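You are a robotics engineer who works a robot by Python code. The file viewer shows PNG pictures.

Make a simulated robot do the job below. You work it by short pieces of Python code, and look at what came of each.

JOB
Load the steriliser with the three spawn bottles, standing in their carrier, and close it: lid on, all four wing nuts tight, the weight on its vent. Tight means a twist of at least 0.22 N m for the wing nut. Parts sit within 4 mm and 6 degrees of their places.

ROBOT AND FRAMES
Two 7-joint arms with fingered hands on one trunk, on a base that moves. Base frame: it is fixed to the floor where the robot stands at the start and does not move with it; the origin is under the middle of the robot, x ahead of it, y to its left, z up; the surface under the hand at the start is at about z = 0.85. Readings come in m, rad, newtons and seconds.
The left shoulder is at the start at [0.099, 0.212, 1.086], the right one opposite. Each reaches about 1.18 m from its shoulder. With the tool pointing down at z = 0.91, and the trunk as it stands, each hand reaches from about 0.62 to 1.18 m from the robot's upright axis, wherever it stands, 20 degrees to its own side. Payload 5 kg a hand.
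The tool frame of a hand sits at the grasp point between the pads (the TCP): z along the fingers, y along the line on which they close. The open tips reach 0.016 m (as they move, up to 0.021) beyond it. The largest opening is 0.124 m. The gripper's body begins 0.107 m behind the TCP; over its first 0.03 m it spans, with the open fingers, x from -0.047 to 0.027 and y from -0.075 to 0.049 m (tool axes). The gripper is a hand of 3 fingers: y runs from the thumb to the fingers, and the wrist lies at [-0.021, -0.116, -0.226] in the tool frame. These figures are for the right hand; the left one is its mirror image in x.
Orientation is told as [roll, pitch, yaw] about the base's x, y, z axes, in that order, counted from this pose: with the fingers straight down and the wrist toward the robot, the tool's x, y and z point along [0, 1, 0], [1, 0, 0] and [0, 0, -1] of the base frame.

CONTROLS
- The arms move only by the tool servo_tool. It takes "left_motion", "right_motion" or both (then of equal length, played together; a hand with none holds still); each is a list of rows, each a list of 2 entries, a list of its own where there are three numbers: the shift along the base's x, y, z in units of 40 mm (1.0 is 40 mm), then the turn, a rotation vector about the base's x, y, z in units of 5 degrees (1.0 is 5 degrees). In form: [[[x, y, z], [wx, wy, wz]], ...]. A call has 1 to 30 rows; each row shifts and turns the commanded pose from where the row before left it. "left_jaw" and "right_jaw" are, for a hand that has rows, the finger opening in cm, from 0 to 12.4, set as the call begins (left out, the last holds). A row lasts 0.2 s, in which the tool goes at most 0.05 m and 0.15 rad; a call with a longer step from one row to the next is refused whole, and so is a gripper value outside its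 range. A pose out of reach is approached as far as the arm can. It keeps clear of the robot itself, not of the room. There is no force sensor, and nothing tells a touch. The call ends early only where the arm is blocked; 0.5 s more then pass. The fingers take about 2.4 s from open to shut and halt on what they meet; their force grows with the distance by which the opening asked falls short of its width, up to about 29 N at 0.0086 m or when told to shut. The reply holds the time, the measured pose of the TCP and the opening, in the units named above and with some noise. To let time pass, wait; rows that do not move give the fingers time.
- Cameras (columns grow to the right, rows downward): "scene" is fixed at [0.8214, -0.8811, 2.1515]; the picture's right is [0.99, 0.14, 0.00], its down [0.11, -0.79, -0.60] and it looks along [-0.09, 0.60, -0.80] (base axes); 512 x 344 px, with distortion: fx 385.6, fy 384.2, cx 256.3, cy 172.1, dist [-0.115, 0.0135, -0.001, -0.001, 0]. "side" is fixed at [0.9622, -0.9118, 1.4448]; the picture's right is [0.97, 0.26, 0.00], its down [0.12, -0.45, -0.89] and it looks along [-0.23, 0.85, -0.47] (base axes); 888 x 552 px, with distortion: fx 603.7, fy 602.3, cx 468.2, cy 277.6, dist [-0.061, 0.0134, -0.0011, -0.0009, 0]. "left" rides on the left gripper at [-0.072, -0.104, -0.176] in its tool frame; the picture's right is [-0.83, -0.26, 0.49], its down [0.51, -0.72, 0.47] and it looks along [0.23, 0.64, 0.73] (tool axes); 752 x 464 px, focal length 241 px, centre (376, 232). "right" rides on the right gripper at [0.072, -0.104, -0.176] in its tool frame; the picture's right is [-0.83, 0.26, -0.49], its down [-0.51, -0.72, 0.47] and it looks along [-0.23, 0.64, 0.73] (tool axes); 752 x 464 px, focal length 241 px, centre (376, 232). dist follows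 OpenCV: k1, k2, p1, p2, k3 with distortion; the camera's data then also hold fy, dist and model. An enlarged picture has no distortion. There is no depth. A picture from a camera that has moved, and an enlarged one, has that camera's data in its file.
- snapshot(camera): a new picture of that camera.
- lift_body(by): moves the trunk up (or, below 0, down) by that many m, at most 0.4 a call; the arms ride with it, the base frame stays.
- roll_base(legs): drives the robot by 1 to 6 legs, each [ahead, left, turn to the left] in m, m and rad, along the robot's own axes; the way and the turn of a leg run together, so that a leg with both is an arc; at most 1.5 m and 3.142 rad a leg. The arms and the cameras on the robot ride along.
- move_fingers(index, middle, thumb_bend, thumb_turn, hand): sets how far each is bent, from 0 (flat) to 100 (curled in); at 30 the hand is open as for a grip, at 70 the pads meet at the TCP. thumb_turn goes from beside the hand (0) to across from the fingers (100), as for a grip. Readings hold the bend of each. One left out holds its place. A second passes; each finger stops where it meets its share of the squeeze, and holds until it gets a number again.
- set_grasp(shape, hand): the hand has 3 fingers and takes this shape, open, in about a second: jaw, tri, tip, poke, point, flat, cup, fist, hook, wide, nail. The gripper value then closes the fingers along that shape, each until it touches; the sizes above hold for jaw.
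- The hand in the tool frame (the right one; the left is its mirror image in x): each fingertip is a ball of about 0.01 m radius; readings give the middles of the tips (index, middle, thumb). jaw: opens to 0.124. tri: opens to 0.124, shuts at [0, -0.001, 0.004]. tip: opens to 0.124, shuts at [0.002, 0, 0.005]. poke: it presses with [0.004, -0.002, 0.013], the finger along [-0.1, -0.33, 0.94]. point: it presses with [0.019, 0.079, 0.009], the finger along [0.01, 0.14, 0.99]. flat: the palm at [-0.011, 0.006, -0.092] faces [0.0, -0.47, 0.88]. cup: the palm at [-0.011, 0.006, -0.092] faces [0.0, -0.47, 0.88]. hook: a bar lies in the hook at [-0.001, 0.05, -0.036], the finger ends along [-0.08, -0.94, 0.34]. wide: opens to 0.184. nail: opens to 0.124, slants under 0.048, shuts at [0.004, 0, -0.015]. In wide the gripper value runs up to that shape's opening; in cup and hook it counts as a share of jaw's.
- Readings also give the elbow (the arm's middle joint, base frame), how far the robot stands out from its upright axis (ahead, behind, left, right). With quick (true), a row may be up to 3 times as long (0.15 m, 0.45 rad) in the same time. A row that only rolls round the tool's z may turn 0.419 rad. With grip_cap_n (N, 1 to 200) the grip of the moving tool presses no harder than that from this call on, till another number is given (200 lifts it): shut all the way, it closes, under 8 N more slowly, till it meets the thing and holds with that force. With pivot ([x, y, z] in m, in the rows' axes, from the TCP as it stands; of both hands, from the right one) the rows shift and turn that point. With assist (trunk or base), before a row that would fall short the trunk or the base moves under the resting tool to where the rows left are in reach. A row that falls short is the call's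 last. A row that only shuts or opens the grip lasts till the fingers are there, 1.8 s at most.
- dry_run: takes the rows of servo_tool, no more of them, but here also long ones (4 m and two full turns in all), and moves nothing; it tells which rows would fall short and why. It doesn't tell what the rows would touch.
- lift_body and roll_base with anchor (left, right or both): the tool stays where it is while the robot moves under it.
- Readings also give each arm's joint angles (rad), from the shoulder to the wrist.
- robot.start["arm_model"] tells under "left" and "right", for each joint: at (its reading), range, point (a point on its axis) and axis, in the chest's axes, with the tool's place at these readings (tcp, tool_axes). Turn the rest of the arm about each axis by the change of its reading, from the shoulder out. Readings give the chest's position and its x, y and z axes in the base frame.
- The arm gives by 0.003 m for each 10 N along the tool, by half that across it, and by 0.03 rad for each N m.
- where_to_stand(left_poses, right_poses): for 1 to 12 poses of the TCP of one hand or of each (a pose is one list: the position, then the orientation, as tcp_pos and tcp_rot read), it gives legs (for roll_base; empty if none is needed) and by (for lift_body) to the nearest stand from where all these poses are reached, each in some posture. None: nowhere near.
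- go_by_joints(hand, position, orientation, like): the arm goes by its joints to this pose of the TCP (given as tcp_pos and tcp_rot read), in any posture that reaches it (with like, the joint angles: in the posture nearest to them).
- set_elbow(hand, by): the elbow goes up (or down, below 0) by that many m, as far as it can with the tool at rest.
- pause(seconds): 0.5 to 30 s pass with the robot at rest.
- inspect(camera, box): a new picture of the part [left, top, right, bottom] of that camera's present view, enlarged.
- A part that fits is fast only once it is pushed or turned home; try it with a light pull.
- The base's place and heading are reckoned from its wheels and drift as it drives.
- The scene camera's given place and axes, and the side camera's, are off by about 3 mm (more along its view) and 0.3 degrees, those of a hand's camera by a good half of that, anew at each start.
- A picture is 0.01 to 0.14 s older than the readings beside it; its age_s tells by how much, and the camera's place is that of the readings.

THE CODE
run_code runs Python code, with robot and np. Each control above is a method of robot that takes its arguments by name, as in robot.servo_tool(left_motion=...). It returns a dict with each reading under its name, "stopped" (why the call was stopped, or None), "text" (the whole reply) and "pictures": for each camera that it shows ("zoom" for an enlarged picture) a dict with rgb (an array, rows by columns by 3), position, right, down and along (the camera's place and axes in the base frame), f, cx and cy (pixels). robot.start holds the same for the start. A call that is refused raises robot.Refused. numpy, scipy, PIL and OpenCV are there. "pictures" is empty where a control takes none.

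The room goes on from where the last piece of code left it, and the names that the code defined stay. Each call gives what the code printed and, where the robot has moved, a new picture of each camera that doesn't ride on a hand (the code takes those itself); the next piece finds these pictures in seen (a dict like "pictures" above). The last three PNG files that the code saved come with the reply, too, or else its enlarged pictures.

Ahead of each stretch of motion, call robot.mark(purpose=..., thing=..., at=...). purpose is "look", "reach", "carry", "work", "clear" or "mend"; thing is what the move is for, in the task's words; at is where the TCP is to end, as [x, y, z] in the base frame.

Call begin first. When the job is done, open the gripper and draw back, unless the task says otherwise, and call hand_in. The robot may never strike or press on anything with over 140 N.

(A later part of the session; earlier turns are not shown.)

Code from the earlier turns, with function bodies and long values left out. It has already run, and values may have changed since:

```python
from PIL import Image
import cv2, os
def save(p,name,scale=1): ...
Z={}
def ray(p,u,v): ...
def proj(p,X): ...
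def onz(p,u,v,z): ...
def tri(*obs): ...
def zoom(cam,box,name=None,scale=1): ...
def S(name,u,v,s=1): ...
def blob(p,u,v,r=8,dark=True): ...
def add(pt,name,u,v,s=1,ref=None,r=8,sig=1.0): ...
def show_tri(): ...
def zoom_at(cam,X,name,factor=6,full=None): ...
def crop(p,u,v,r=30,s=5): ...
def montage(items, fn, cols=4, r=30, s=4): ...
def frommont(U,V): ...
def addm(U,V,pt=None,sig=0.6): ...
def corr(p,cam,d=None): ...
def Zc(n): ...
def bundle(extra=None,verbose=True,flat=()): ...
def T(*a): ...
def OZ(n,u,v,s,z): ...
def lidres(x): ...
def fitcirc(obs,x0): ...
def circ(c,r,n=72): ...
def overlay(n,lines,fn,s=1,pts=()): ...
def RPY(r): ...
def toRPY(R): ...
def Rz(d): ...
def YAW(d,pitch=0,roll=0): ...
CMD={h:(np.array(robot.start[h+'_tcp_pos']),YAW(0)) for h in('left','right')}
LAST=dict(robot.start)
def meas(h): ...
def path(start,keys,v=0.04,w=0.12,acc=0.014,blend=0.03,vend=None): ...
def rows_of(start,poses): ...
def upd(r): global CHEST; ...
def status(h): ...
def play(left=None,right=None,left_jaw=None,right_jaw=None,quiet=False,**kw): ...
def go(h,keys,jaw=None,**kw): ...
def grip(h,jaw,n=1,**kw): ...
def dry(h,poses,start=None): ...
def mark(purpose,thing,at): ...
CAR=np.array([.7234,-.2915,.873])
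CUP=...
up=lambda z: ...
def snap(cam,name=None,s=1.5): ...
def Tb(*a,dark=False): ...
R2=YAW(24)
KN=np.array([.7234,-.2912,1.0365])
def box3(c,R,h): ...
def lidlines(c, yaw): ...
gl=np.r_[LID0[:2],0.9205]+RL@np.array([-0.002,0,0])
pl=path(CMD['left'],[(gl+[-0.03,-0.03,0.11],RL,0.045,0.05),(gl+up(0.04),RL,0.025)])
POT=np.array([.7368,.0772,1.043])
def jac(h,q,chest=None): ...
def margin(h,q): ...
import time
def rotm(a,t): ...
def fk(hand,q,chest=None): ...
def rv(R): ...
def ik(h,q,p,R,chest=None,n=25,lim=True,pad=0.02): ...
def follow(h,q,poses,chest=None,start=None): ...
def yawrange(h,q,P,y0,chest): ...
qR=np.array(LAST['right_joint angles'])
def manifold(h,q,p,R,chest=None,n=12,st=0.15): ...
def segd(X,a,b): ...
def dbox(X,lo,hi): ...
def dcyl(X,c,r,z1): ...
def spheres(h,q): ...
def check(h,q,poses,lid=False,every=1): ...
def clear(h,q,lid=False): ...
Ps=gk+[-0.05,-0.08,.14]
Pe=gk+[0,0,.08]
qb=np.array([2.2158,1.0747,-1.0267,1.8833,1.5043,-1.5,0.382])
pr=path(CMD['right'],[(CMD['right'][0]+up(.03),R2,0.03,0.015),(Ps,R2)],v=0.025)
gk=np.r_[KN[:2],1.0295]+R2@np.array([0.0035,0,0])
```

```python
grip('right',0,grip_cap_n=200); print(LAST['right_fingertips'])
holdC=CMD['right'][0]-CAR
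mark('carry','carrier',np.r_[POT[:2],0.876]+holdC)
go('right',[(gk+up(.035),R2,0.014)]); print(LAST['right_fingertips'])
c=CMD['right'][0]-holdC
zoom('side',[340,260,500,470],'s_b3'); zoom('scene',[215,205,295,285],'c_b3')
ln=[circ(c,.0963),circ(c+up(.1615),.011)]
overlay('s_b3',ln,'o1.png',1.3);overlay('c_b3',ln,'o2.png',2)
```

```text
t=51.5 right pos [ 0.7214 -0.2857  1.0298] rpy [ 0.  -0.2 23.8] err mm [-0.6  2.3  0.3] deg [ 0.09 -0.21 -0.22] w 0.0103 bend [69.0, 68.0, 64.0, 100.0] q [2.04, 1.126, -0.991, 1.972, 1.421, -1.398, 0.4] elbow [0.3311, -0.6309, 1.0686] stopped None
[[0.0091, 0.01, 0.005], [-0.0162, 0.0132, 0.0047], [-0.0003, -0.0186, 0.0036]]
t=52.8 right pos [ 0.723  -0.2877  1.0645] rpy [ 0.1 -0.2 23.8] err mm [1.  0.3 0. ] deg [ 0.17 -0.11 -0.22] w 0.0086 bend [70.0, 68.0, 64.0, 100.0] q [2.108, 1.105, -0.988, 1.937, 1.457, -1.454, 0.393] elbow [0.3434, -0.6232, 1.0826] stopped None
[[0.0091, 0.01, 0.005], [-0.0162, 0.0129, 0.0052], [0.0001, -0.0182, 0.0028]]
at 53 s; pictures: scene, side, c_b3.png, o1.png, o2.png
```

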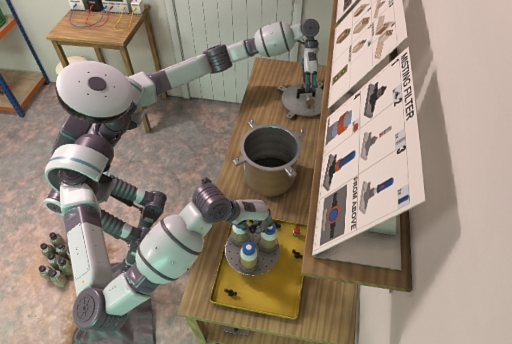

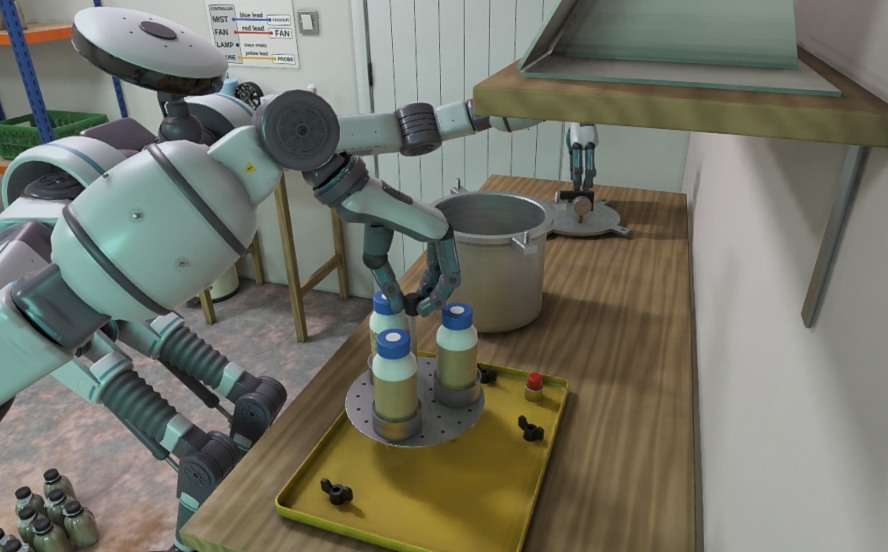

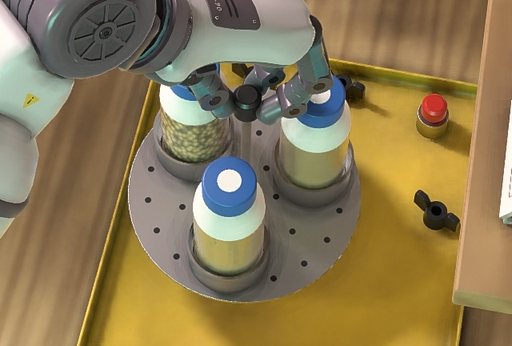

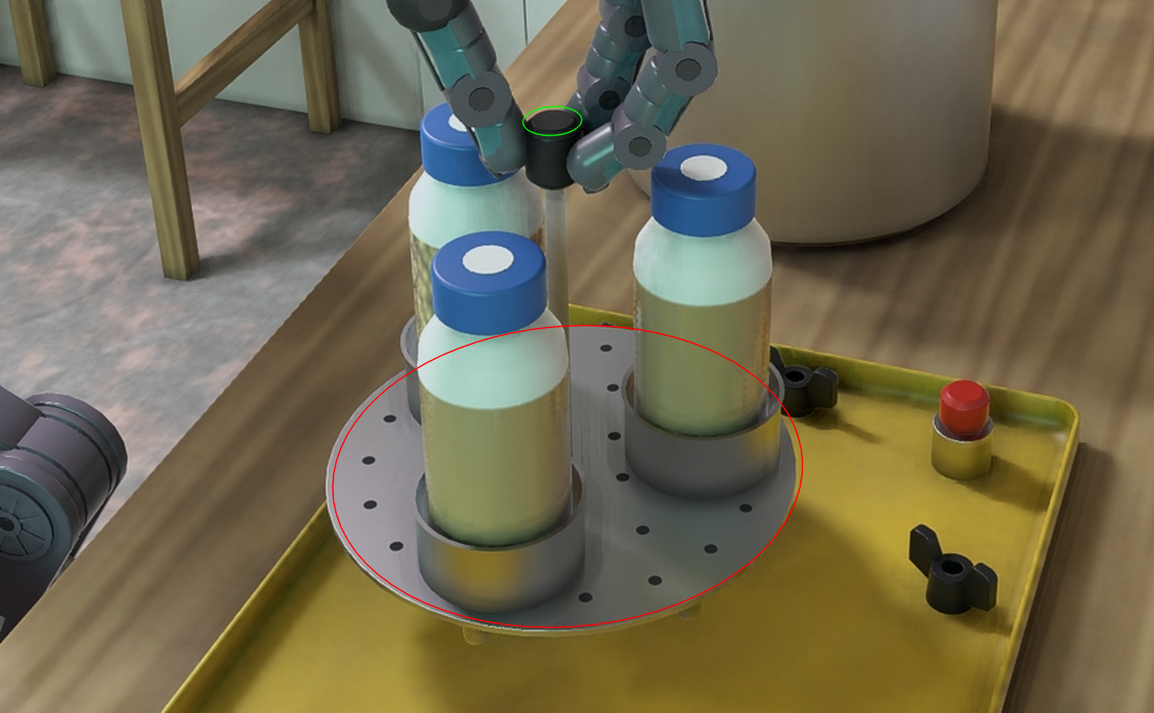

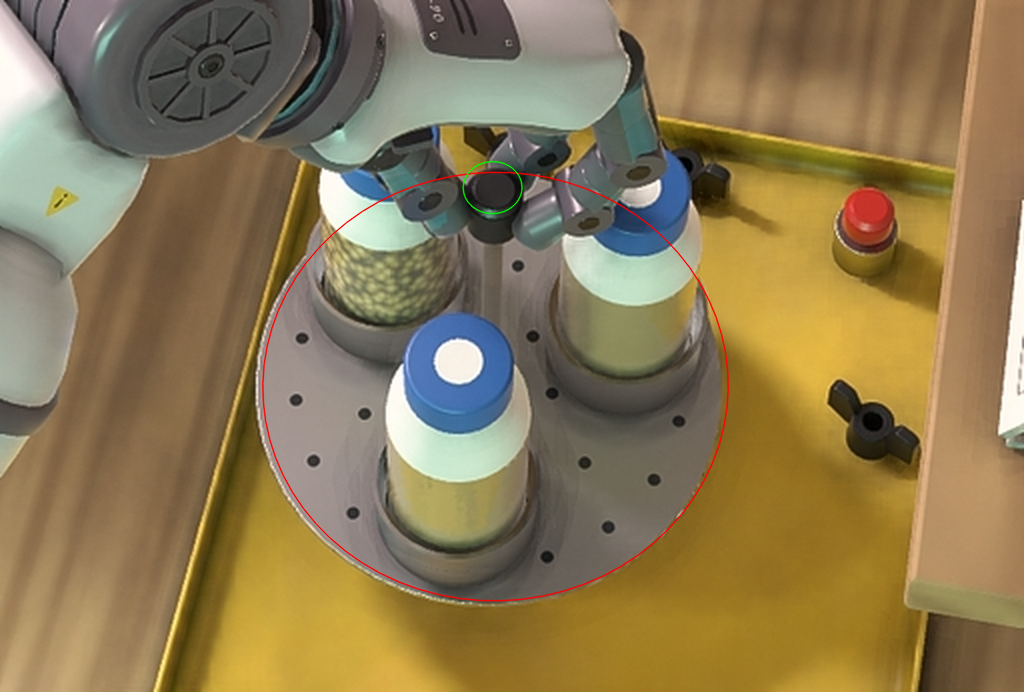

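```python
holdC=holdC+[0.0022,0,0.001]
tp=np.r_[POT[:2],0]+holdC
pc=path(CMD['right'],[(np.r_[gk[:2]+[0.003,0.02],1.21],R2,0.035,0.05),(np.r_[gk[0]+.008,-.18,1.266],R2,0.035,0.04),(tp+up(1.108),R2,0.035,0.022),(tp+up(1.076),R2,0.012)],acc=0.009)
cs=np.array([p-holdC for p,_ in pc]); print(cs[(cs[:,1]>-.19)][:3], len(pc))
play(right=pc); print(LAST['right_fingertips'])
c=CMD['right'][0]-holdC
zoom('side',[400,110,580,260],'s_b3'); zoom('scene',[228,100,312,180],'c_b3')
ln=[circ(c,.0963),circ(c+up(.1625),.011),circ(POT,.1163)]
overlay('s_b3',ln,'o1.png',1.3);overlay('c_b3',ln,'o2.png',2)
p=snap('right','r_3'); overlay('r_3',ln,'o3.png',1.5)
```

```text
[[ 0.7288 -0.1865  1.1017]
 [ 0.73   -0.1547  1.108 ]
 [ 0.731  -0.1211  1.1084]] 21
t=58.1 right pos [0.7382 0.0805 1.2328] rpy [ 0.  -0.2 23.8] err mm [ 0.6 -0.2 -0.7] deg [ 0.07 -0.16 -0.22] w 0.0081 bend [70.0, 68.0, 64.0, 100.0] q [2.463, 0.353, -1.096, 1.599, 1.347, -1.689, 0.798] elbow [0.5381, -0.3475, 1.2211] stopped None
[[0.0091, 0.01, 0.005], [-0.0162, 0.0129, 0.0052], [0.0001, -0.0182, 0.0028]]
at 58 s; pictures: scene, side, o1.png, o2.png, o3.png
```

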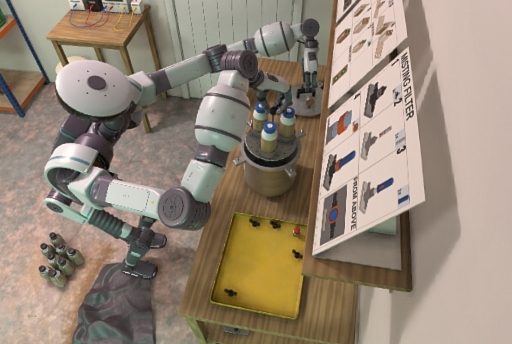

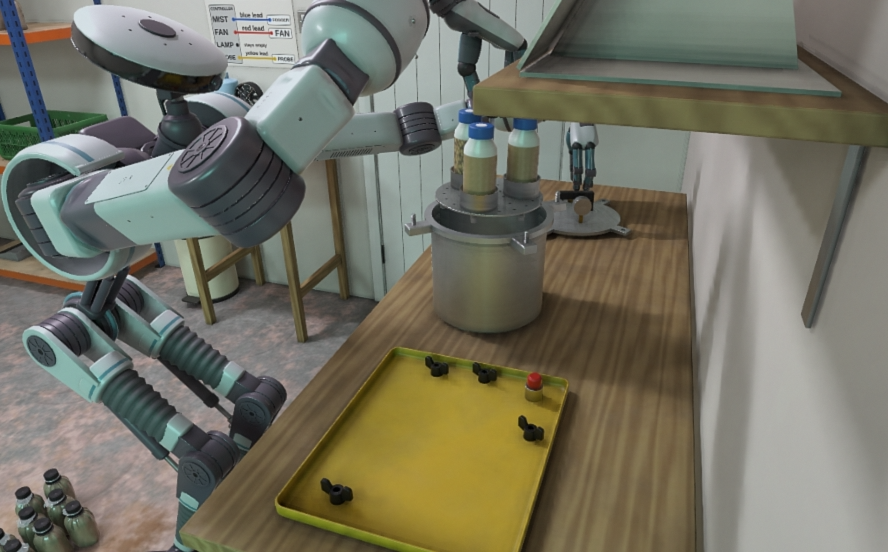

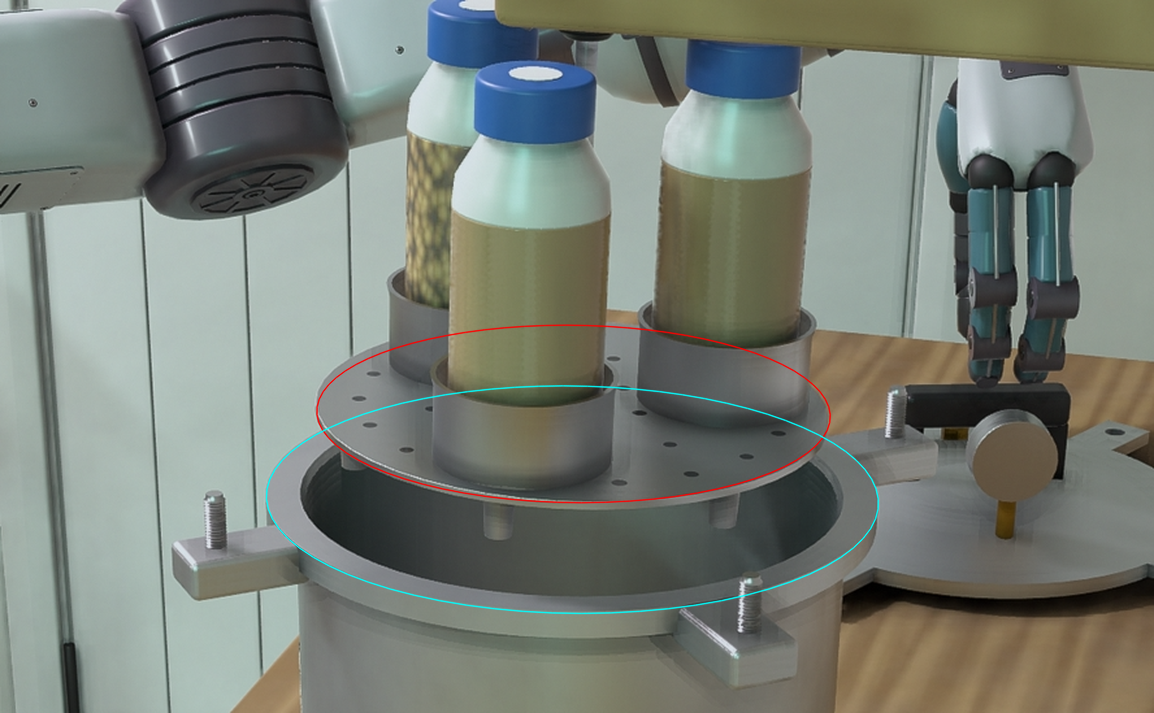

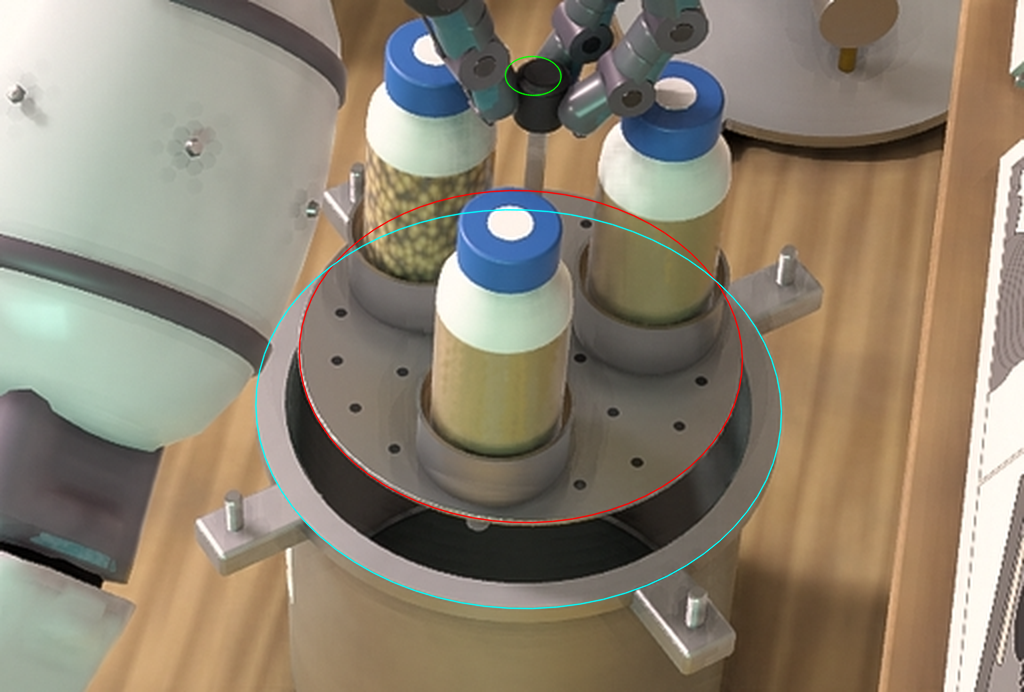

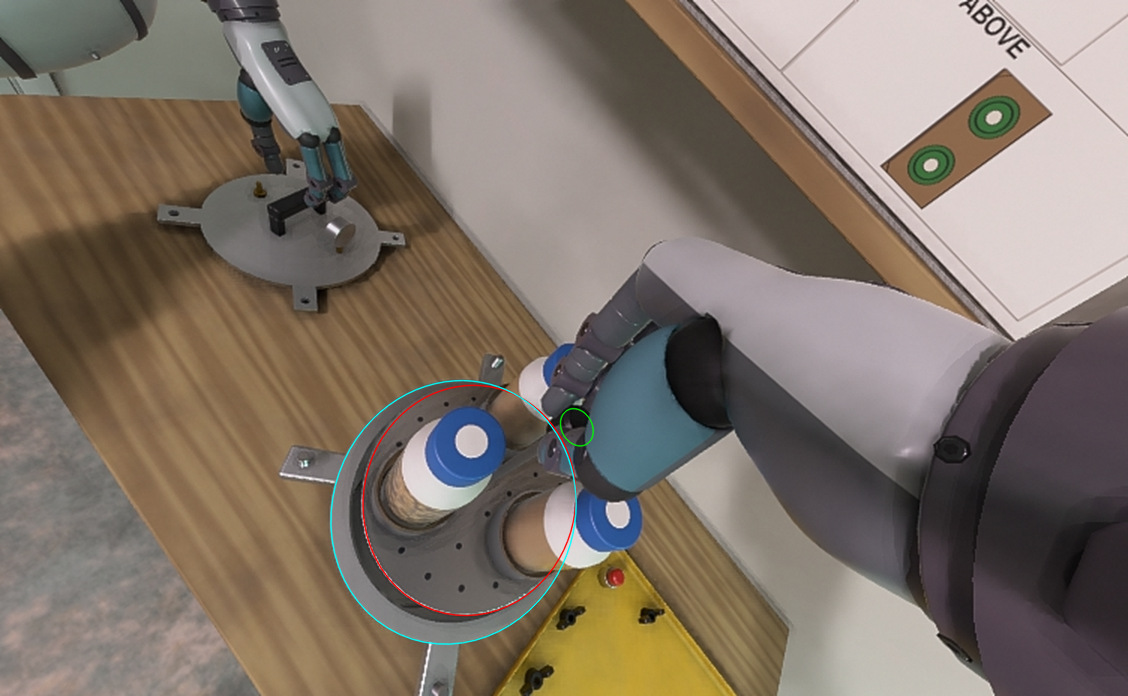

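```python
for z in(.852,.856,.86,.864): print(z,[round(np.linalg.norm((OZ('l_pot',u,v,1,z)-POT)[:2]),4) for u,v in[(350,206),(294,224),(400,213),(463,274),(254,285)]])
go('right',[(tp+up(1.02),R2,0.015),(tp+up(0.895),R2,0.028),(tp+up(0.8775),R2,0.007)],acc=0.008); print(LAST['right_fingertips'])
zoom('scene',[228,100,312,180],'c_b3'); c=CMD['right'][0]-holdC
overlay('c_b3',[circ(c+up(.1625),.011),circ(POT,.1163)]+[circ(CUP[k]-CAR+c+up(.1372),.02) for k in 'ABC'],'o2.png',2)
```

```text
0.852 [np.float64(0.0975), np.float64(0.0963), np.float64(0.0995), np.float64(0.0983), np.float64(0.0959)]
0.856 [np.float64(0.0956), np.float64(0.0942), np.float64(0.0979), np.float64(0.0978), np.float64(0.0945)]
0.86 [np.float64(0.0936), np.float64(0.0921), np.float64(0.0964), np.float64(0.0974), np.float64(0.0932)]
0.864 [np.float64(0.0916), np.float64(0.0901), np.float64(0.0948), np.float64(0.0969), np.float64(0.0918)]
t=61.1 right pos [0.738  0.0806 1.0346] rpy [ 0.  -0.2 23.8] err mm [ 0.4 -0.1 -0.4] deg [ 0.07 -0.16 -0.22] w 0.008 bend [70.0, 68.0, 64.0, 100.0] q [2.227, 0.456, -1.225, 1.854, 1.161, -1.527, 0.927] elbow [0.5433, -0.3921, 1.1141] stopped None
[[0.0091, 0.01, 0.005], [-0.0155, 0.0126, 0.0056], [0.0001, -0.0182, 0.0028]]
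at 61 s; pictures: scene, side, c_b3.png, o2.png
```

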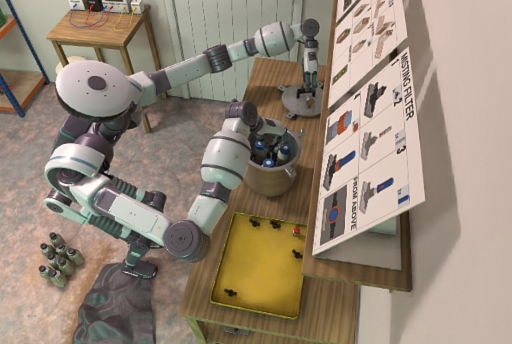

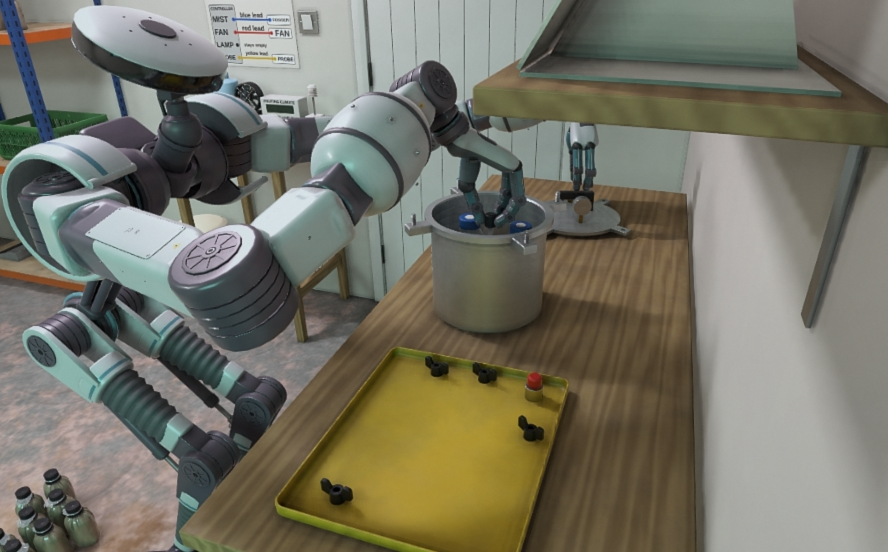

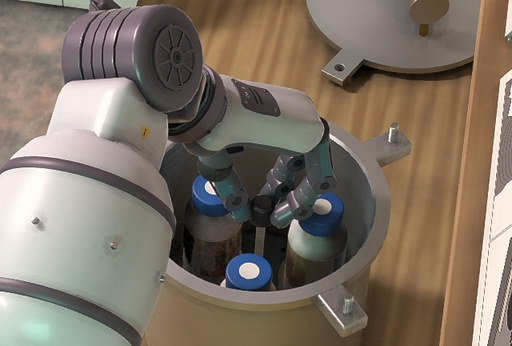

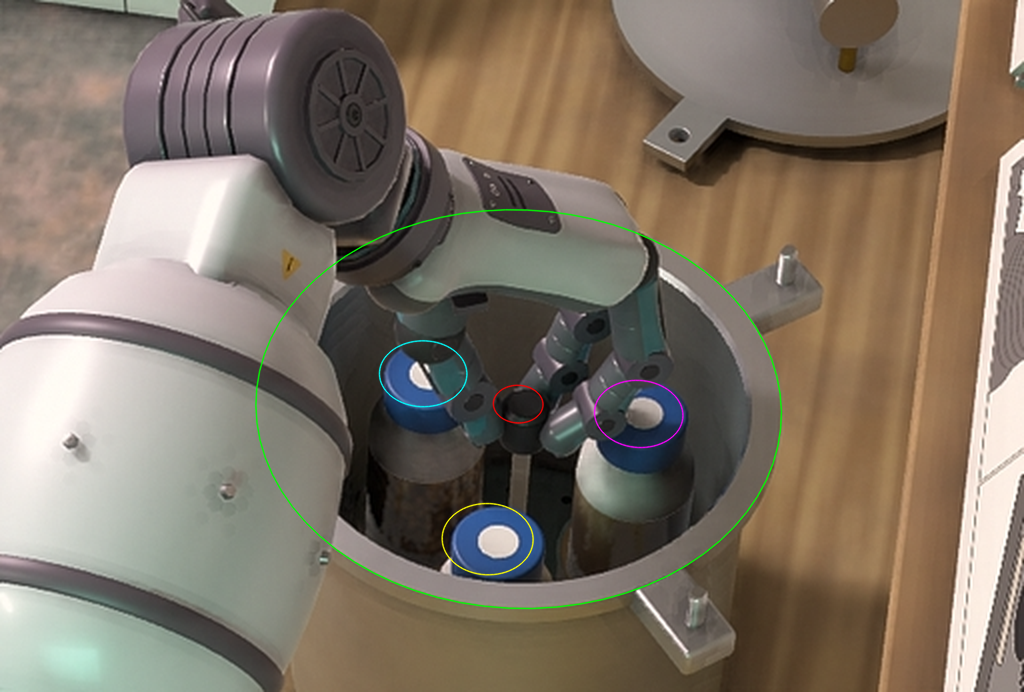

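```python
def campose(h):
    p=robot.snapshot(camera=h)['pictures'][h]; return np.array(p['position']),np.stack([p['right'],p['down'],p['along']],1)
c0=campose('right')[0]
go('right',[(tp+up(0.8742),R2,0.003)]); print(LAST['right_fingertips'],campose('right')[0]-c0)
```

```text
t=61.9 right pos [0.7374 0.0809 1.033 ] rpy [ 0.  -0.2 23.8] err mm [-0.2  0.2  1.3] deg [ 0.09 -0.21 -0.22] w 0.008 bend [70.0, 68.0, 64.0, 100.0] q [2.224, 0.457, -1.227, 1.857, 1.157, -1.527, 0.929] elbow [0.5429, -0.3899, 1.1062] stopped None
[[0.0091, 0.01, 0.005], [-0.0155, 0.0126, 0.0056], [0.0001, -0.0182, 0.0028]] [ 0.0003 -0.0003 -0.0017]
at 62 s; pictures: scene, side
```

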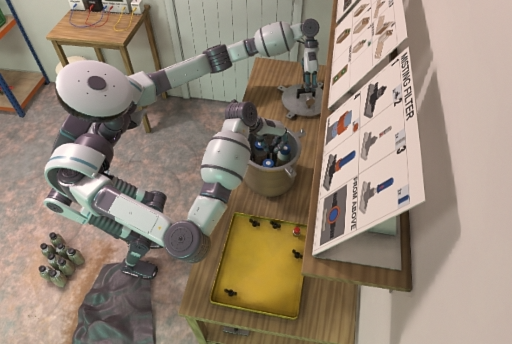

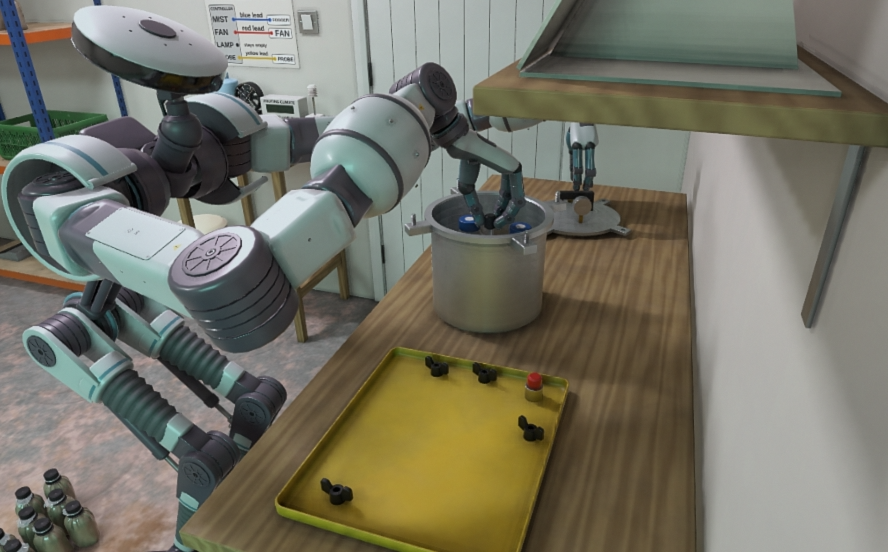

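```python
mark('clear','carrier',CMD['right'][0]+up(.07))
grip('right',4.0)
zoom('side',[415,345,505,392],'s_n12'); zoom('side',[490,365,575,450],'s_n3'); zoom('side',[305,470,370,515],'s_n4')
zoom('scene',[245,212,310,265],'c_n123'); 
print([Z[k]['f'] for k in['s_n12','s_n3','s_n4','c_n123']])
save(Z['s_n12'],'o1.png');save(Z['s_n4'],'o2.png');save(Z['c_n123'],'o3.png',2)
```

```text
t=64.2 right pos [0.7375 0.0797 1.0326] rpy [ 0.  -0.2 23.8] err mm [-0.1 -1.   0.9] deg [ 0.07 -0.16 -0.22] w 0.0397 bend [57.0, 57.0, 57.0, 100.0] q [2.222, 0.456, -1.227, 1.852, 1.157, -1.525, 0.925] elbow [0.5429, -0.3899, 1.1062] stopped None
[5937.3, 3834.8, 7070.1, 2464.5]
at 64 s; pictures: scene, side, o1.png, o2.png, o3.png
```

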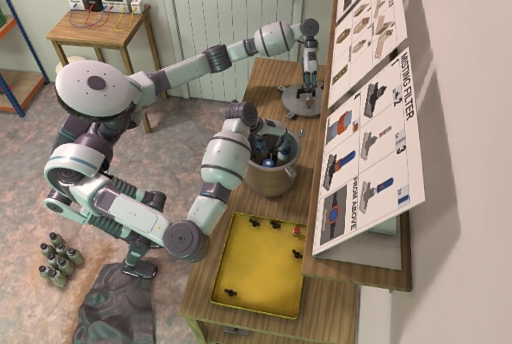

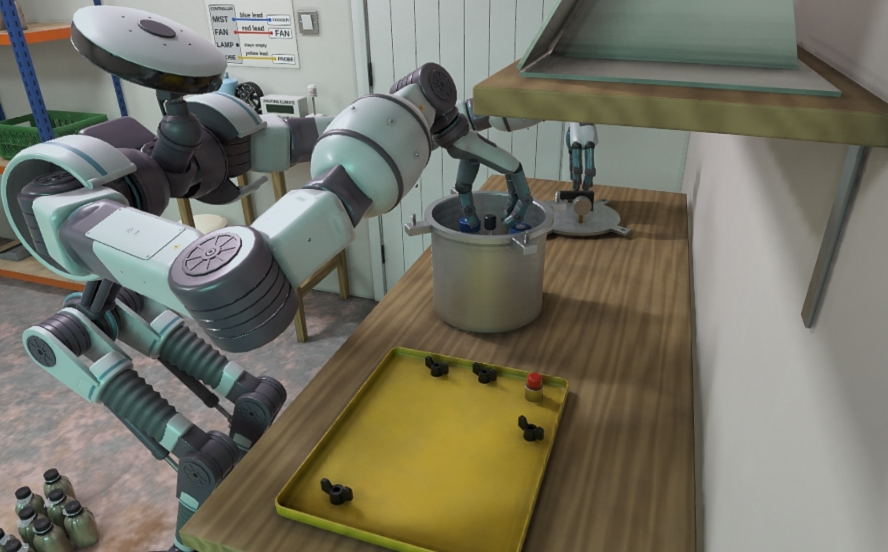

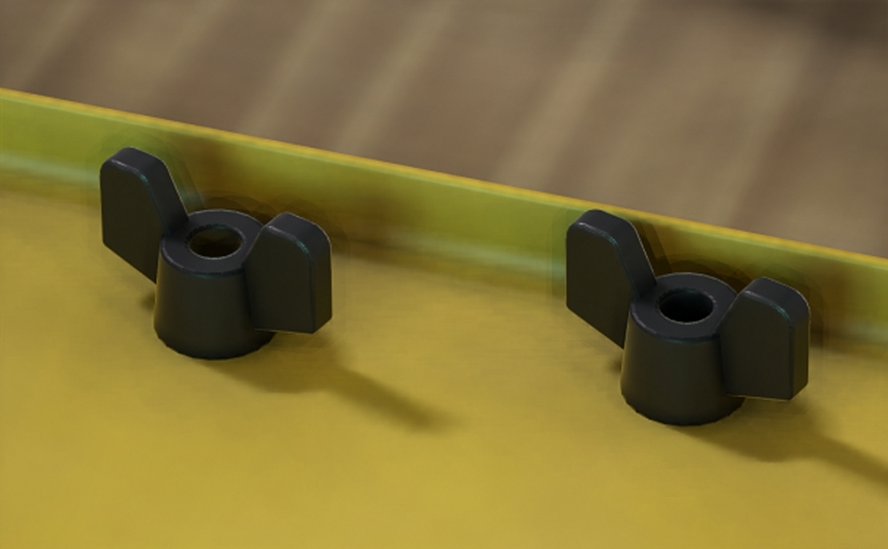

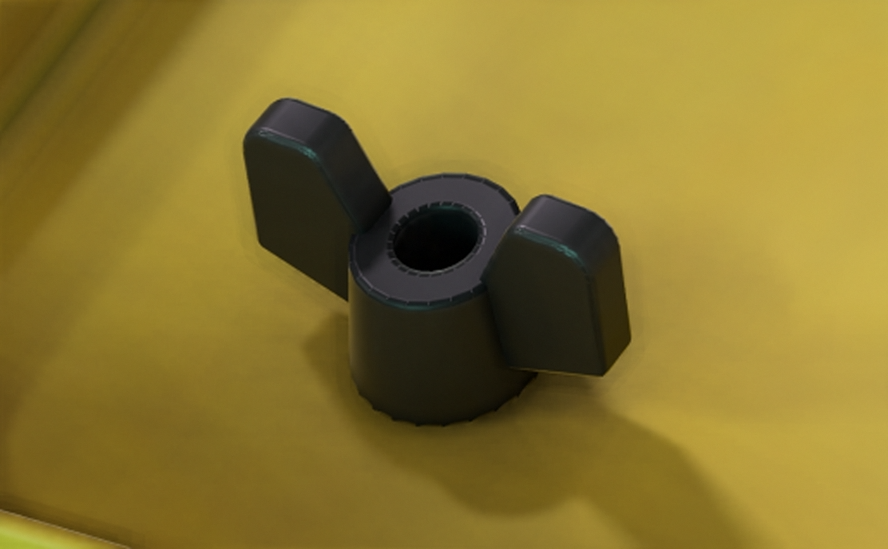

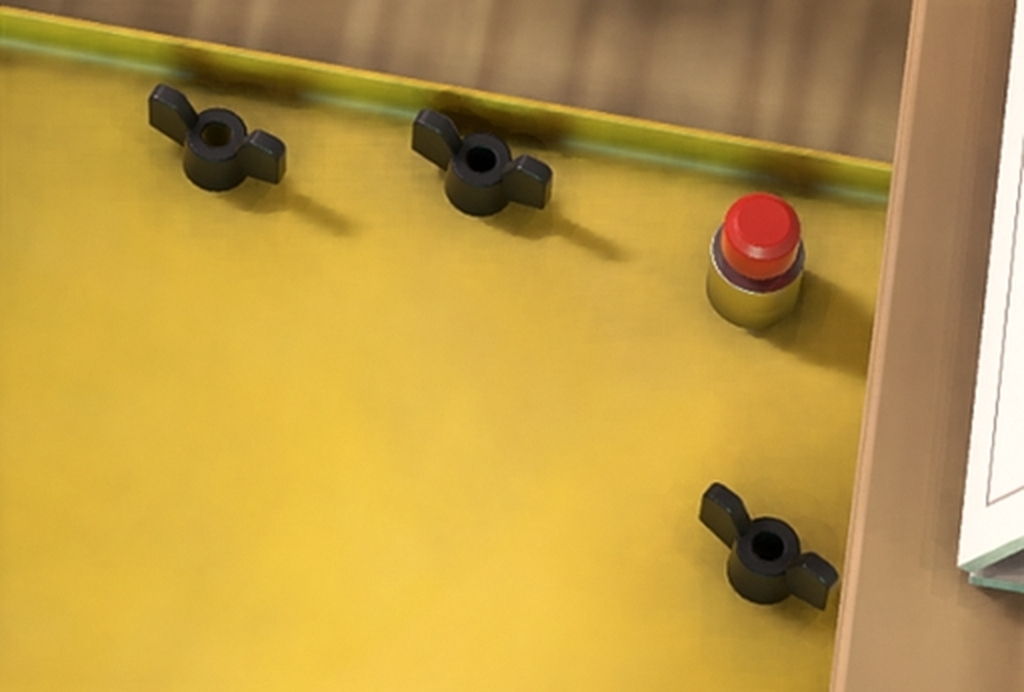

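```python
from scipy.optimize import minimize
NG=dict(rb=.0105,rt=.009,h=.016,W=.024,t=.0025,zt=.026,z0=.004,z1=.010,r2=.014,r3=.021,z3=.023)
def nutparts(g):
    hub=np.vstack([circ([0,0,0],g['rb'],24),circ([0,0,g['h']],g['rt'],24)])
    prof=np.array([[.008,g['z0']],[g['W'],g['z1']],[g['W'],g['z3']],[g['r3'],g['zt']],[g['r2'],g['zt']],[.008,g['h']]])
    w=np.vstack([np.c_[prof[:,0],np.full(6,s*g['t']),prof[:,1]] for s in(-1,1)])
    return [hub,w,w*[-1,1,1]]
def nutlines(c,R,g=None):
    g=g or NG; hub,w,w2=nutparts(g); L=[hub[:25],hub[25:],circ([0,0,g['h']],.0043,24)]
    for a in(w,w2): L+=[a[[0,1,2,3,4,5,11,10,9,8,7,6]]]
    return [np.array(c)+l@R.T for l in L]
def sil(p,c,R,g,roi,ss=2):
    x0,y0,x1,y1=roi; m=np.zeros(((y1-y0)*ss,(x1-x0)*ss),np.uint8)
    for P in nutparts(g):
        uv=((proj(p,c+P@R.T)-[x0,y0]+.5)*ss-.5)*16
        cv2.fillConvexPoly(m,cv2.convexHull(uv.astype(np.int32)),255,cv2.LINE_AA,4)
    return cv2.resize(m,(x1-x0,y1-y0),interpolation=cv2.INTER_AREA)/255.
def roi_of(p,c,r=.036):
    uv=proj(p,np.array(c)+[0,0,.013])[0]; d=r*p['f']/((np.array(c)-p['position'])@p['along']); h,w=p['rgb'].shape[:2]
    return int(max(0,uv[0]-d)),int(max(0,uv[1]-d)),int(min(w,uv[0]+d)),int(min(h,uv[1]+d))
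def ymask(p,roi):
    x0,y0,x1,y1=roi; im=np.asarray(p['rgb'])[y0:y1,x0:x1].astype(float)
    return np.clip((32-(im[...,0]-im[...,2]))/16,0,1)
zoom('scene',[212,278,252,308],'c_n4')
N0={'n1':([.7099,-.1621],-25,['s_n12','c_n123']),'n2':([.788,-.1584],-20,['s_n12','c_n123']),'n3':([.8816,-.2691],-35,['s_n3','c_n123']),'n4':([.6694,-.4431],-15,['s_n4','c_n4'])}
data=[]
for i,(k,(c,a,ns)) in enumerate(N0.items()):
    for n in ns:
        p=Zc(n);roi=roi_of(p,np.r_[c,.852],.03); data.append((i,p,roi,cv2.GaussianBlur(ymask(p,roi),(0,0),1.5)))
gk_=list(NG)
def res(x):
    g=dict(zip(gk_,x[13:]/1000)); r=[]
    for i,p,roi,m in data:
        s=sil(p,np.r_[x[3*i:3*i+2]/1000,x[12]/1000],Rz(x[3*i+2]),g,roi); r.append(((cv2.GaussianBlur(s,(0,0),1.5)-m)*100/m.shape[0]).ravel())
    return np.concatenate(r)
def lm(f,x,st,n=12):
    x=np.array(x,float); st=np.broadcast_to(st,x.shape)
    for it in range(n):
        r=f(x); J=np.stack([(f(x+st[i]*np.eye(len(x))[i])-f(x-st[i]*np.eye(len(x))[i]))/(2*st[i]) for i in range(len(x))],1)
        A=J.T@J; dx=-np.linalg.solve(A+1e-3*np.diag(np.diag(A))+1e-9*np.eye(len(x)),J.T@r)
        best=min((2,1,.5,.2,0),key=lambda a:(f(x+a*dx)**2).sum()); x=x+best*dx
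        if best==0 or np.abs(dx/st).max()<0.05: break
    return x,(f(x)**2).sum()
x0=np.r_[np.concatenate([[c[0]*1000,c[1]*1000,a] for c,a,_ in N0.values()]),852,np.array(list(NG.values()))*1000]
t0=time.time();x,cst=lm(res,x0,0.25,14);print(time.time()-t0,cst)
NG=dict(zip(gk_,x[13:]/1000));print({k:round(v*1000,1) for k,v in NG.items()},x[12]); NUT={k:(np.r_[x[3*i:3*i+2]/1000,x[12]/1000],x[3*i+2]) for i,k in enumerate(N0)};print(NUT)
ln=sum([nutlines(c,Rz(a)) for c,a in NUT.values()],[])
overlay('s_n12',ln,'o1.png');overlay('s_n4',ln,'o2.png');overlay('c_n123',ln,'o3.png',2)
```

```text
9.582287788391113 1861.8480928208905
{'rb': np.float64(7.9), 'rt': np.float64(6.9), 'h': np.float64(20.0), 'W': np.float64(21.0), 't': np.float64(0.1), 'zt': np.float64(29.6), 'z0': np.float64(3.1), 'z1': np.float64(11.8), 'r2': np.float64(11.7), 'r3': np.float64(19.6), 'z3': np.float64(28.1)} 846.6197014353834
{'n1': (array([ 0.7094, -0.1583,  0.8466]), np.float64(-19.66508413978403)), 'n2': (array([ 0.7882, -0.155 ,  0.8466]), np.float64(-20.060651127422787)), 'n3': (array([ 0.8825, -0.2664,  0.8466]), np.float64(-32.51093160679209)), 'n4': (array([ 0.6681, -0.4408,  0.8466]), np.float64(-8.555237734080242))}
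at 64 s; pictures: o1.png, o2.png, o3.png
```

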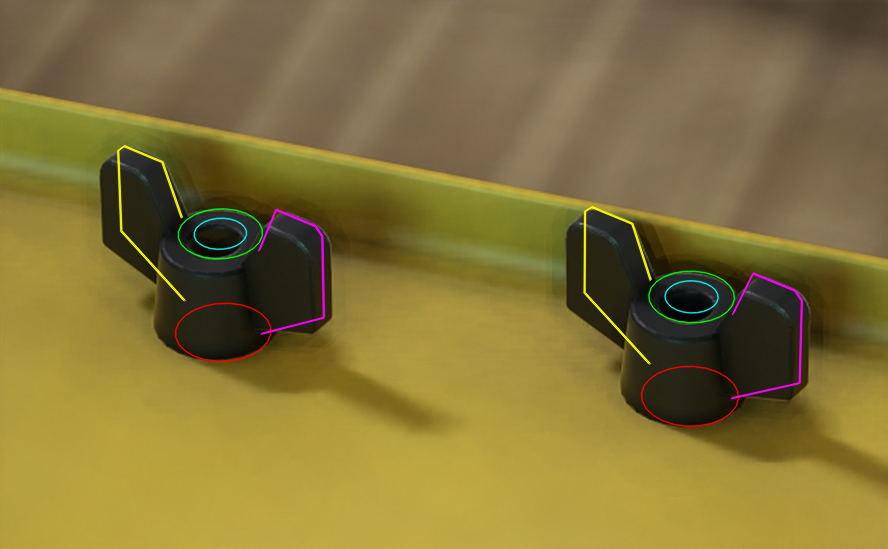

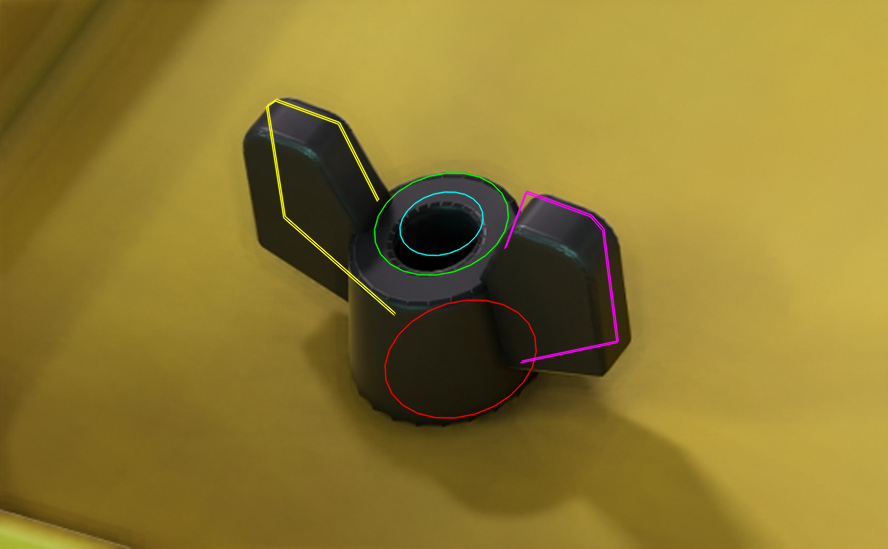

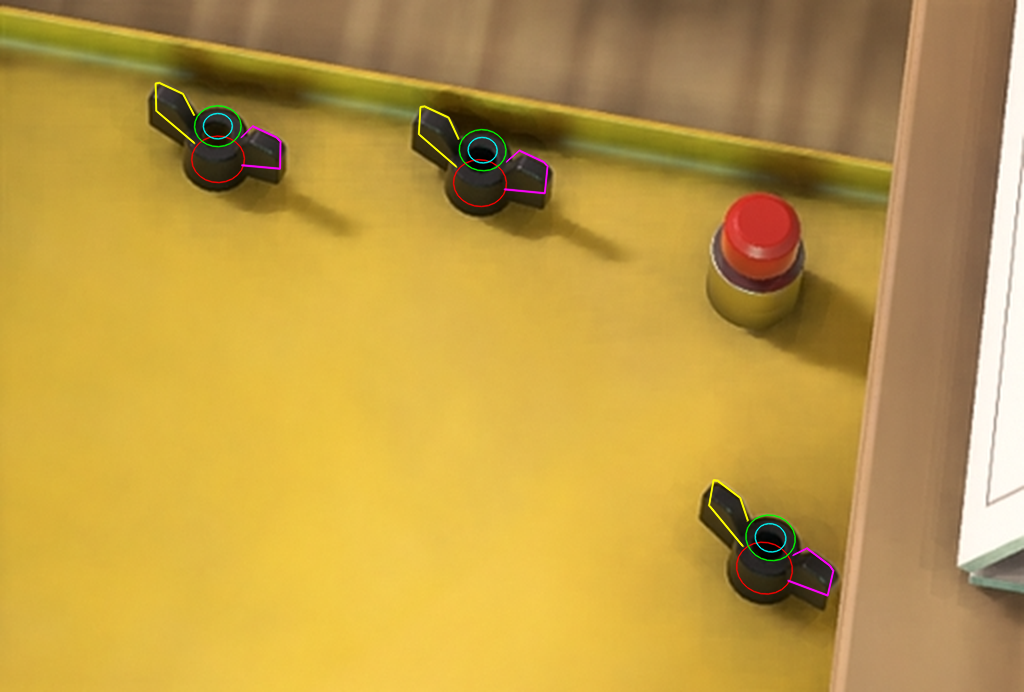

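```python
def sil(p,c,R,g,roi,ss=3):
    x0,y0,x1,y1=roi; m=np.zeros(((y1-y0)*ss,(x1-x0)*ss),np.uint8)
    for P in nutparts(g):
        uv=((proj(p,c+P@R.T)-[x0,y0]+.5)*ss-.5)*16
        cv2.fillConvexPoly(m,cv2.convexHull(uv.astype(np.int32)),255,cv2.LINE_8,4)
    return cv2.resize(m,(x1-x0,y1-y0),interpolation=cv2.INTER_AREA)/255.
def ymask(p,roi):
    x0,y0,x1,y1=roi; im=np.asarray(p['rgb'])[y0:y1,x0:x1].astype(float)
    return np.clip((52-(im[...,0]-im[...,2]))/16,0,1)
data=[(i,p,roi,cv2.GaussianBlur(ymask(p,roi),(0,0),1.5)) for i,p,roi,m in data]
im=np.asarray(Z['s_n4']['rgb']); print(im[330,400],im[200,280],im[420,560],im[380,330],im[100,600],im[190,450])
Image.fromarray((np.hstack([cv2.resize(d[3],(250,250)) for d in data[:4]])*255).astype(np.uint8)).save('m.png')
print(T(('s_n4',436,238,1),('c_bot',96,490,2)),T(('s_n12',215,241,1),('c_n123',217,133,2)),T(('s_n12',686,305,1),('c_n123',481,157,2)))
```

```text
[36 35 20] [39 36 20] [109  89  28] [106  87  26] [185 163  68] [68 64 69]
(array([ 0.6685, -0.4419,  0.866 ]), array([0.4842, 0.4842])) (array([ 0.7096, -0.1611,  0.867 ]), array([0.1213, 0.1213])) (array([ 0.7881, -0.1576,  0.8667]), array([0.083, 0.083]))
at 64 s; pictures: m.png
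```

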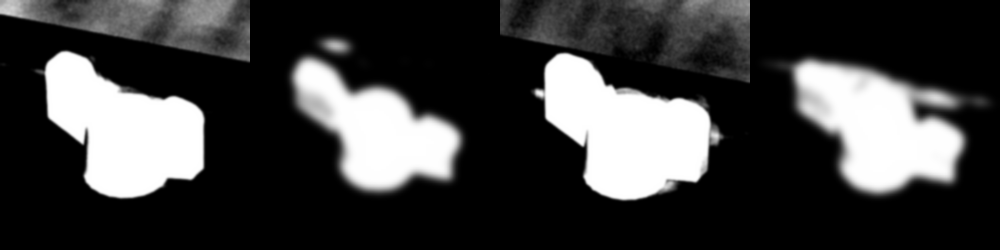

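```python
NG=dict(rb=.010,rt=.0088,h=.016,W=.023,t=.0025,zt=.026,z0=.004,z1=.010,r2=.014,r3=.021,z3=.023)
d2=[d for d in data if d[0]>=2]
def res(x):
    g=dict(zip(gk_,x[7:]/1000)); r=[]
    for i,p,roi,m in d2:
        i-=2
        s=sil(p,np.r_[x[3*i:3*i+2]/1000,x[6]/1000],Rz(x[3*i+2]),g,roi); r.append(((cv2.GaussianBlur(s,(0,0),1.5)-m)*100/m.shape[0]).ravel())
    r.append(np.array([(x[6]+x[9]-866.8)*10]))
    return np.concatenate(r)
x0=np.r_[881.7,-268,-33,668.6,-441.9,-10,851,np.array(list(NG.values()))*1000]
x,cst=lm(res,x0,0.25,14);print(cst)
NG=dict(zip(gk_,x[7:]/1000));print({k:round(float(v*1000),1) for k,v in NG.items()},x[:7])
ZT=x[6]/1000
NUT={'n3':(np.r_[x[0:2]/1000,ZT],x[2]),'n4':(np.r_[x[3:5]/1000,ZT],x[5])}
for k,c,a,b in[('n1',(.7096,-.1611),(131,157),(294,221)),('n2',(.7881,-.1576),(598,219),(773,287))]:
    A,B=OZ('s_n12',*a,1,ZT+NG['zt']),OZ('s_n12',*b,1,ZT+NG['zt']); print(A,B,(A+B)/2); NUT[k]=(np.r_[c,ZT],np.degrees(np.arctan2(*(B-A)[[1,0]])))
print(NUT)
ln=sum([nutlines(c,Rz(a)) for c,a in NUT.values()],[])
overlay('s_n12',ln,'o1.png');overlay('s_n4',ln,'o2.png');overlay('c_n123',ln,'o3.png',2)
```

```text
325.71376457079145
{'rb': 9.9, 'rt': 8.9, 'h': 16.7, 'W': 21.2, 't': 2.4, 'zt': 26.7, 'z0': 4.2, 'z1': 9.2, 'r2': 12.2, 'r3': 20.3, 'z3': 24.8} [ 882.0622 -269.0398  -32.0534  668.9874 -443.3263   -9.1069  850.228 ]
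[ 0.6934 -0.1555  0.877 ] [ 0.7245 -0.1656  0.877 ] [ 0.709  -0.1606  0.877 ]
[ 0.7719 -0.1524  0.877 ] [ 0.8034 -0.1629  0.877 ] [ 0.7876 -0.1576  0.877 ]
{'n3': (array([ 0.8821, -0.269 ,  0.8502]), np.float64(-32.053433001558304)), 'n4': (array([ 0.669 , -0.4433,  0.8502]), np.float64(-9.106865901589112)), 'n1': (array([ 0.7096, -0.1611,  0.8502]), np.float64(-17.959722909615298)), 'n2': (array([ 0.7881, -0.1576,  0.8502]), np.float64(-18.48056594814792))}
at 64 s; pictures: o1.png, o2.png, o3.png
```

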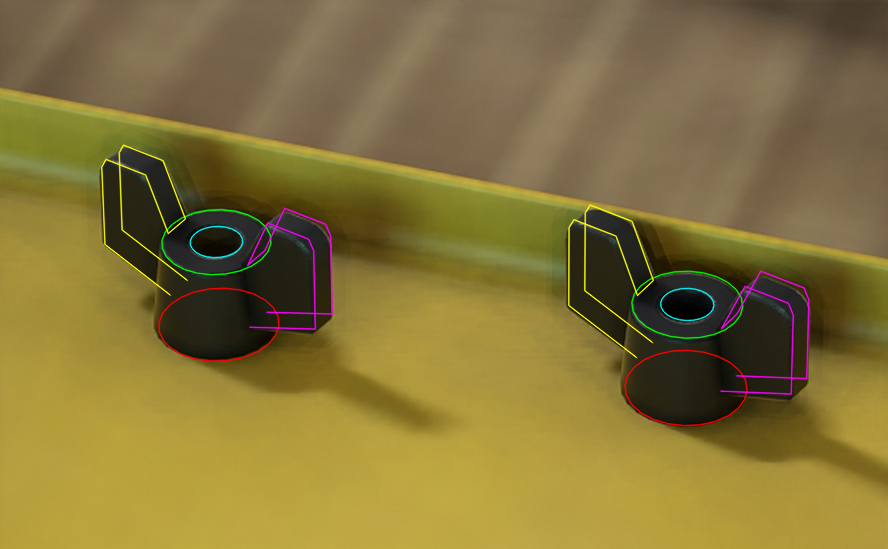

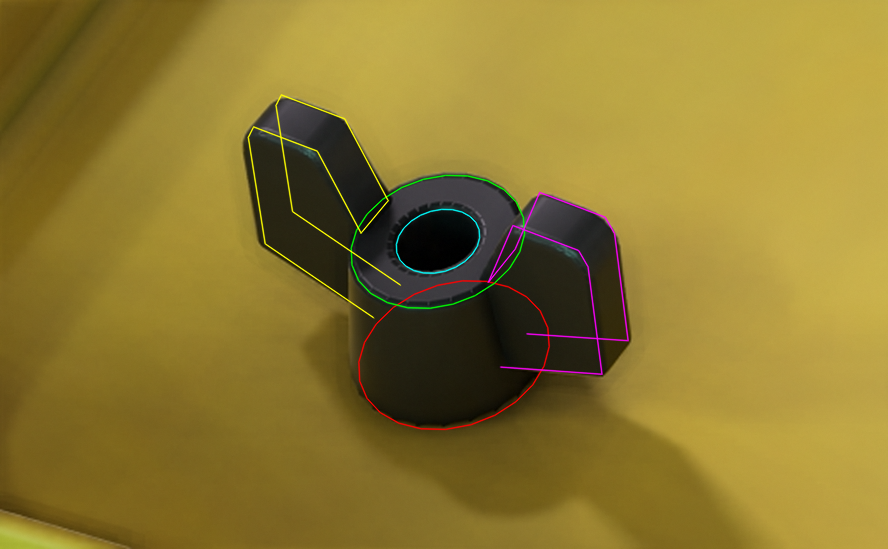

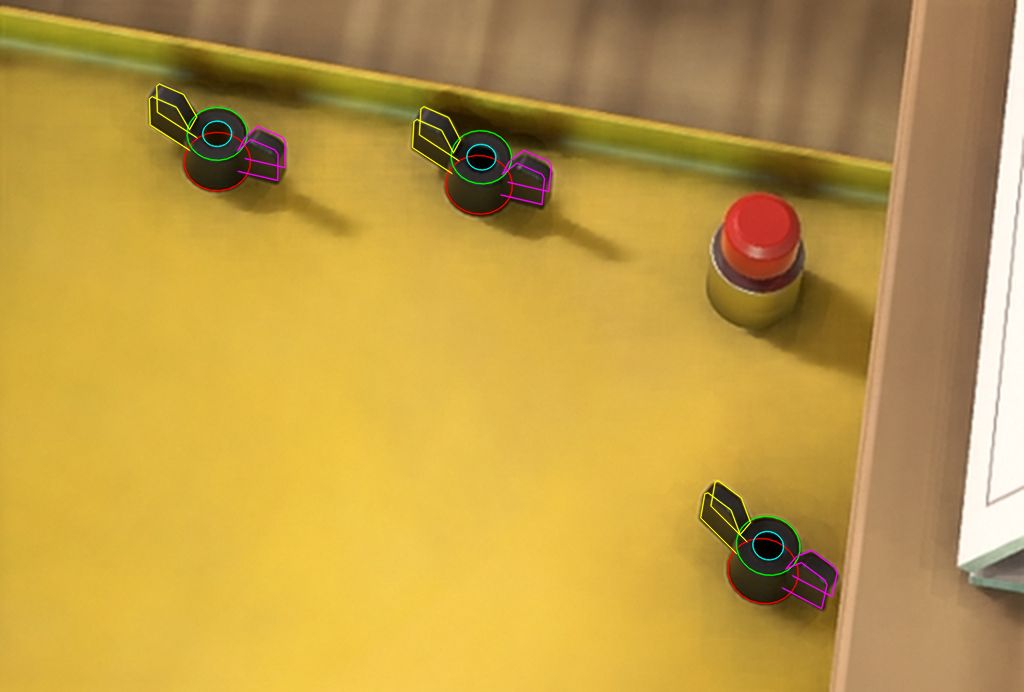

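```python
NG.update(W=.0216,rb=.0102,h=.016,zt=.026,z3=.024); 
for k in NUT: NUT[k][0][2]=0.8508
for z in(.86,.864,.868,.872):
    a=[OZ('s_n12',0,91,1,z),OZ('s_n12',888,260,1,z)];b=[OZ('c_n123',0,9,2,z),OZ('c_n123',890,165,2,z)]
    print(z,[round(float(np.interp(x,[a[0][0],a[1][0]],[a[0][1],a[1][1]])),4) for x in(.7096,.788)],[round(float(np.interp(x,[b[0][0],b[1][0]],[b[0][1],b[1][1]])),4) for x in(.7096,.788)])
print([OZ('s_full',*uv,1,.866) for uv in[(568,381),(521,550),(277,503),(394,348)]])
save(Z['s_n3'],'o1.png')
zoom('side',[510,365,560,410],'s_w');save(Z['s_w'],'o2.png')
p=snap('right','r_4'); save(p,'o3.png',1.5)
```

```text
0.86 [-0.1229, -0.1269] [-0.1281, -0.1324]
0.864 [-0.1282, -0.1322] [-0.1304, -0.1347]
0.868 [-0.1335, -0.1376] [-0.1328, -0.137]
0.872 [-0.1388, -0.1429] [-0.1351, -0.1393]
[array([ 0.9193, -0.1472,  0.866 ]), array([ 0.9058, -0.4694,  0.866 ]), array([ 0.6076, -0.4816,  0.866 ]), array([ 0.6245, -0.132 ,  0.866 ])]
at 64 s; pictures: s_w.png, o2.png, o3.png
```

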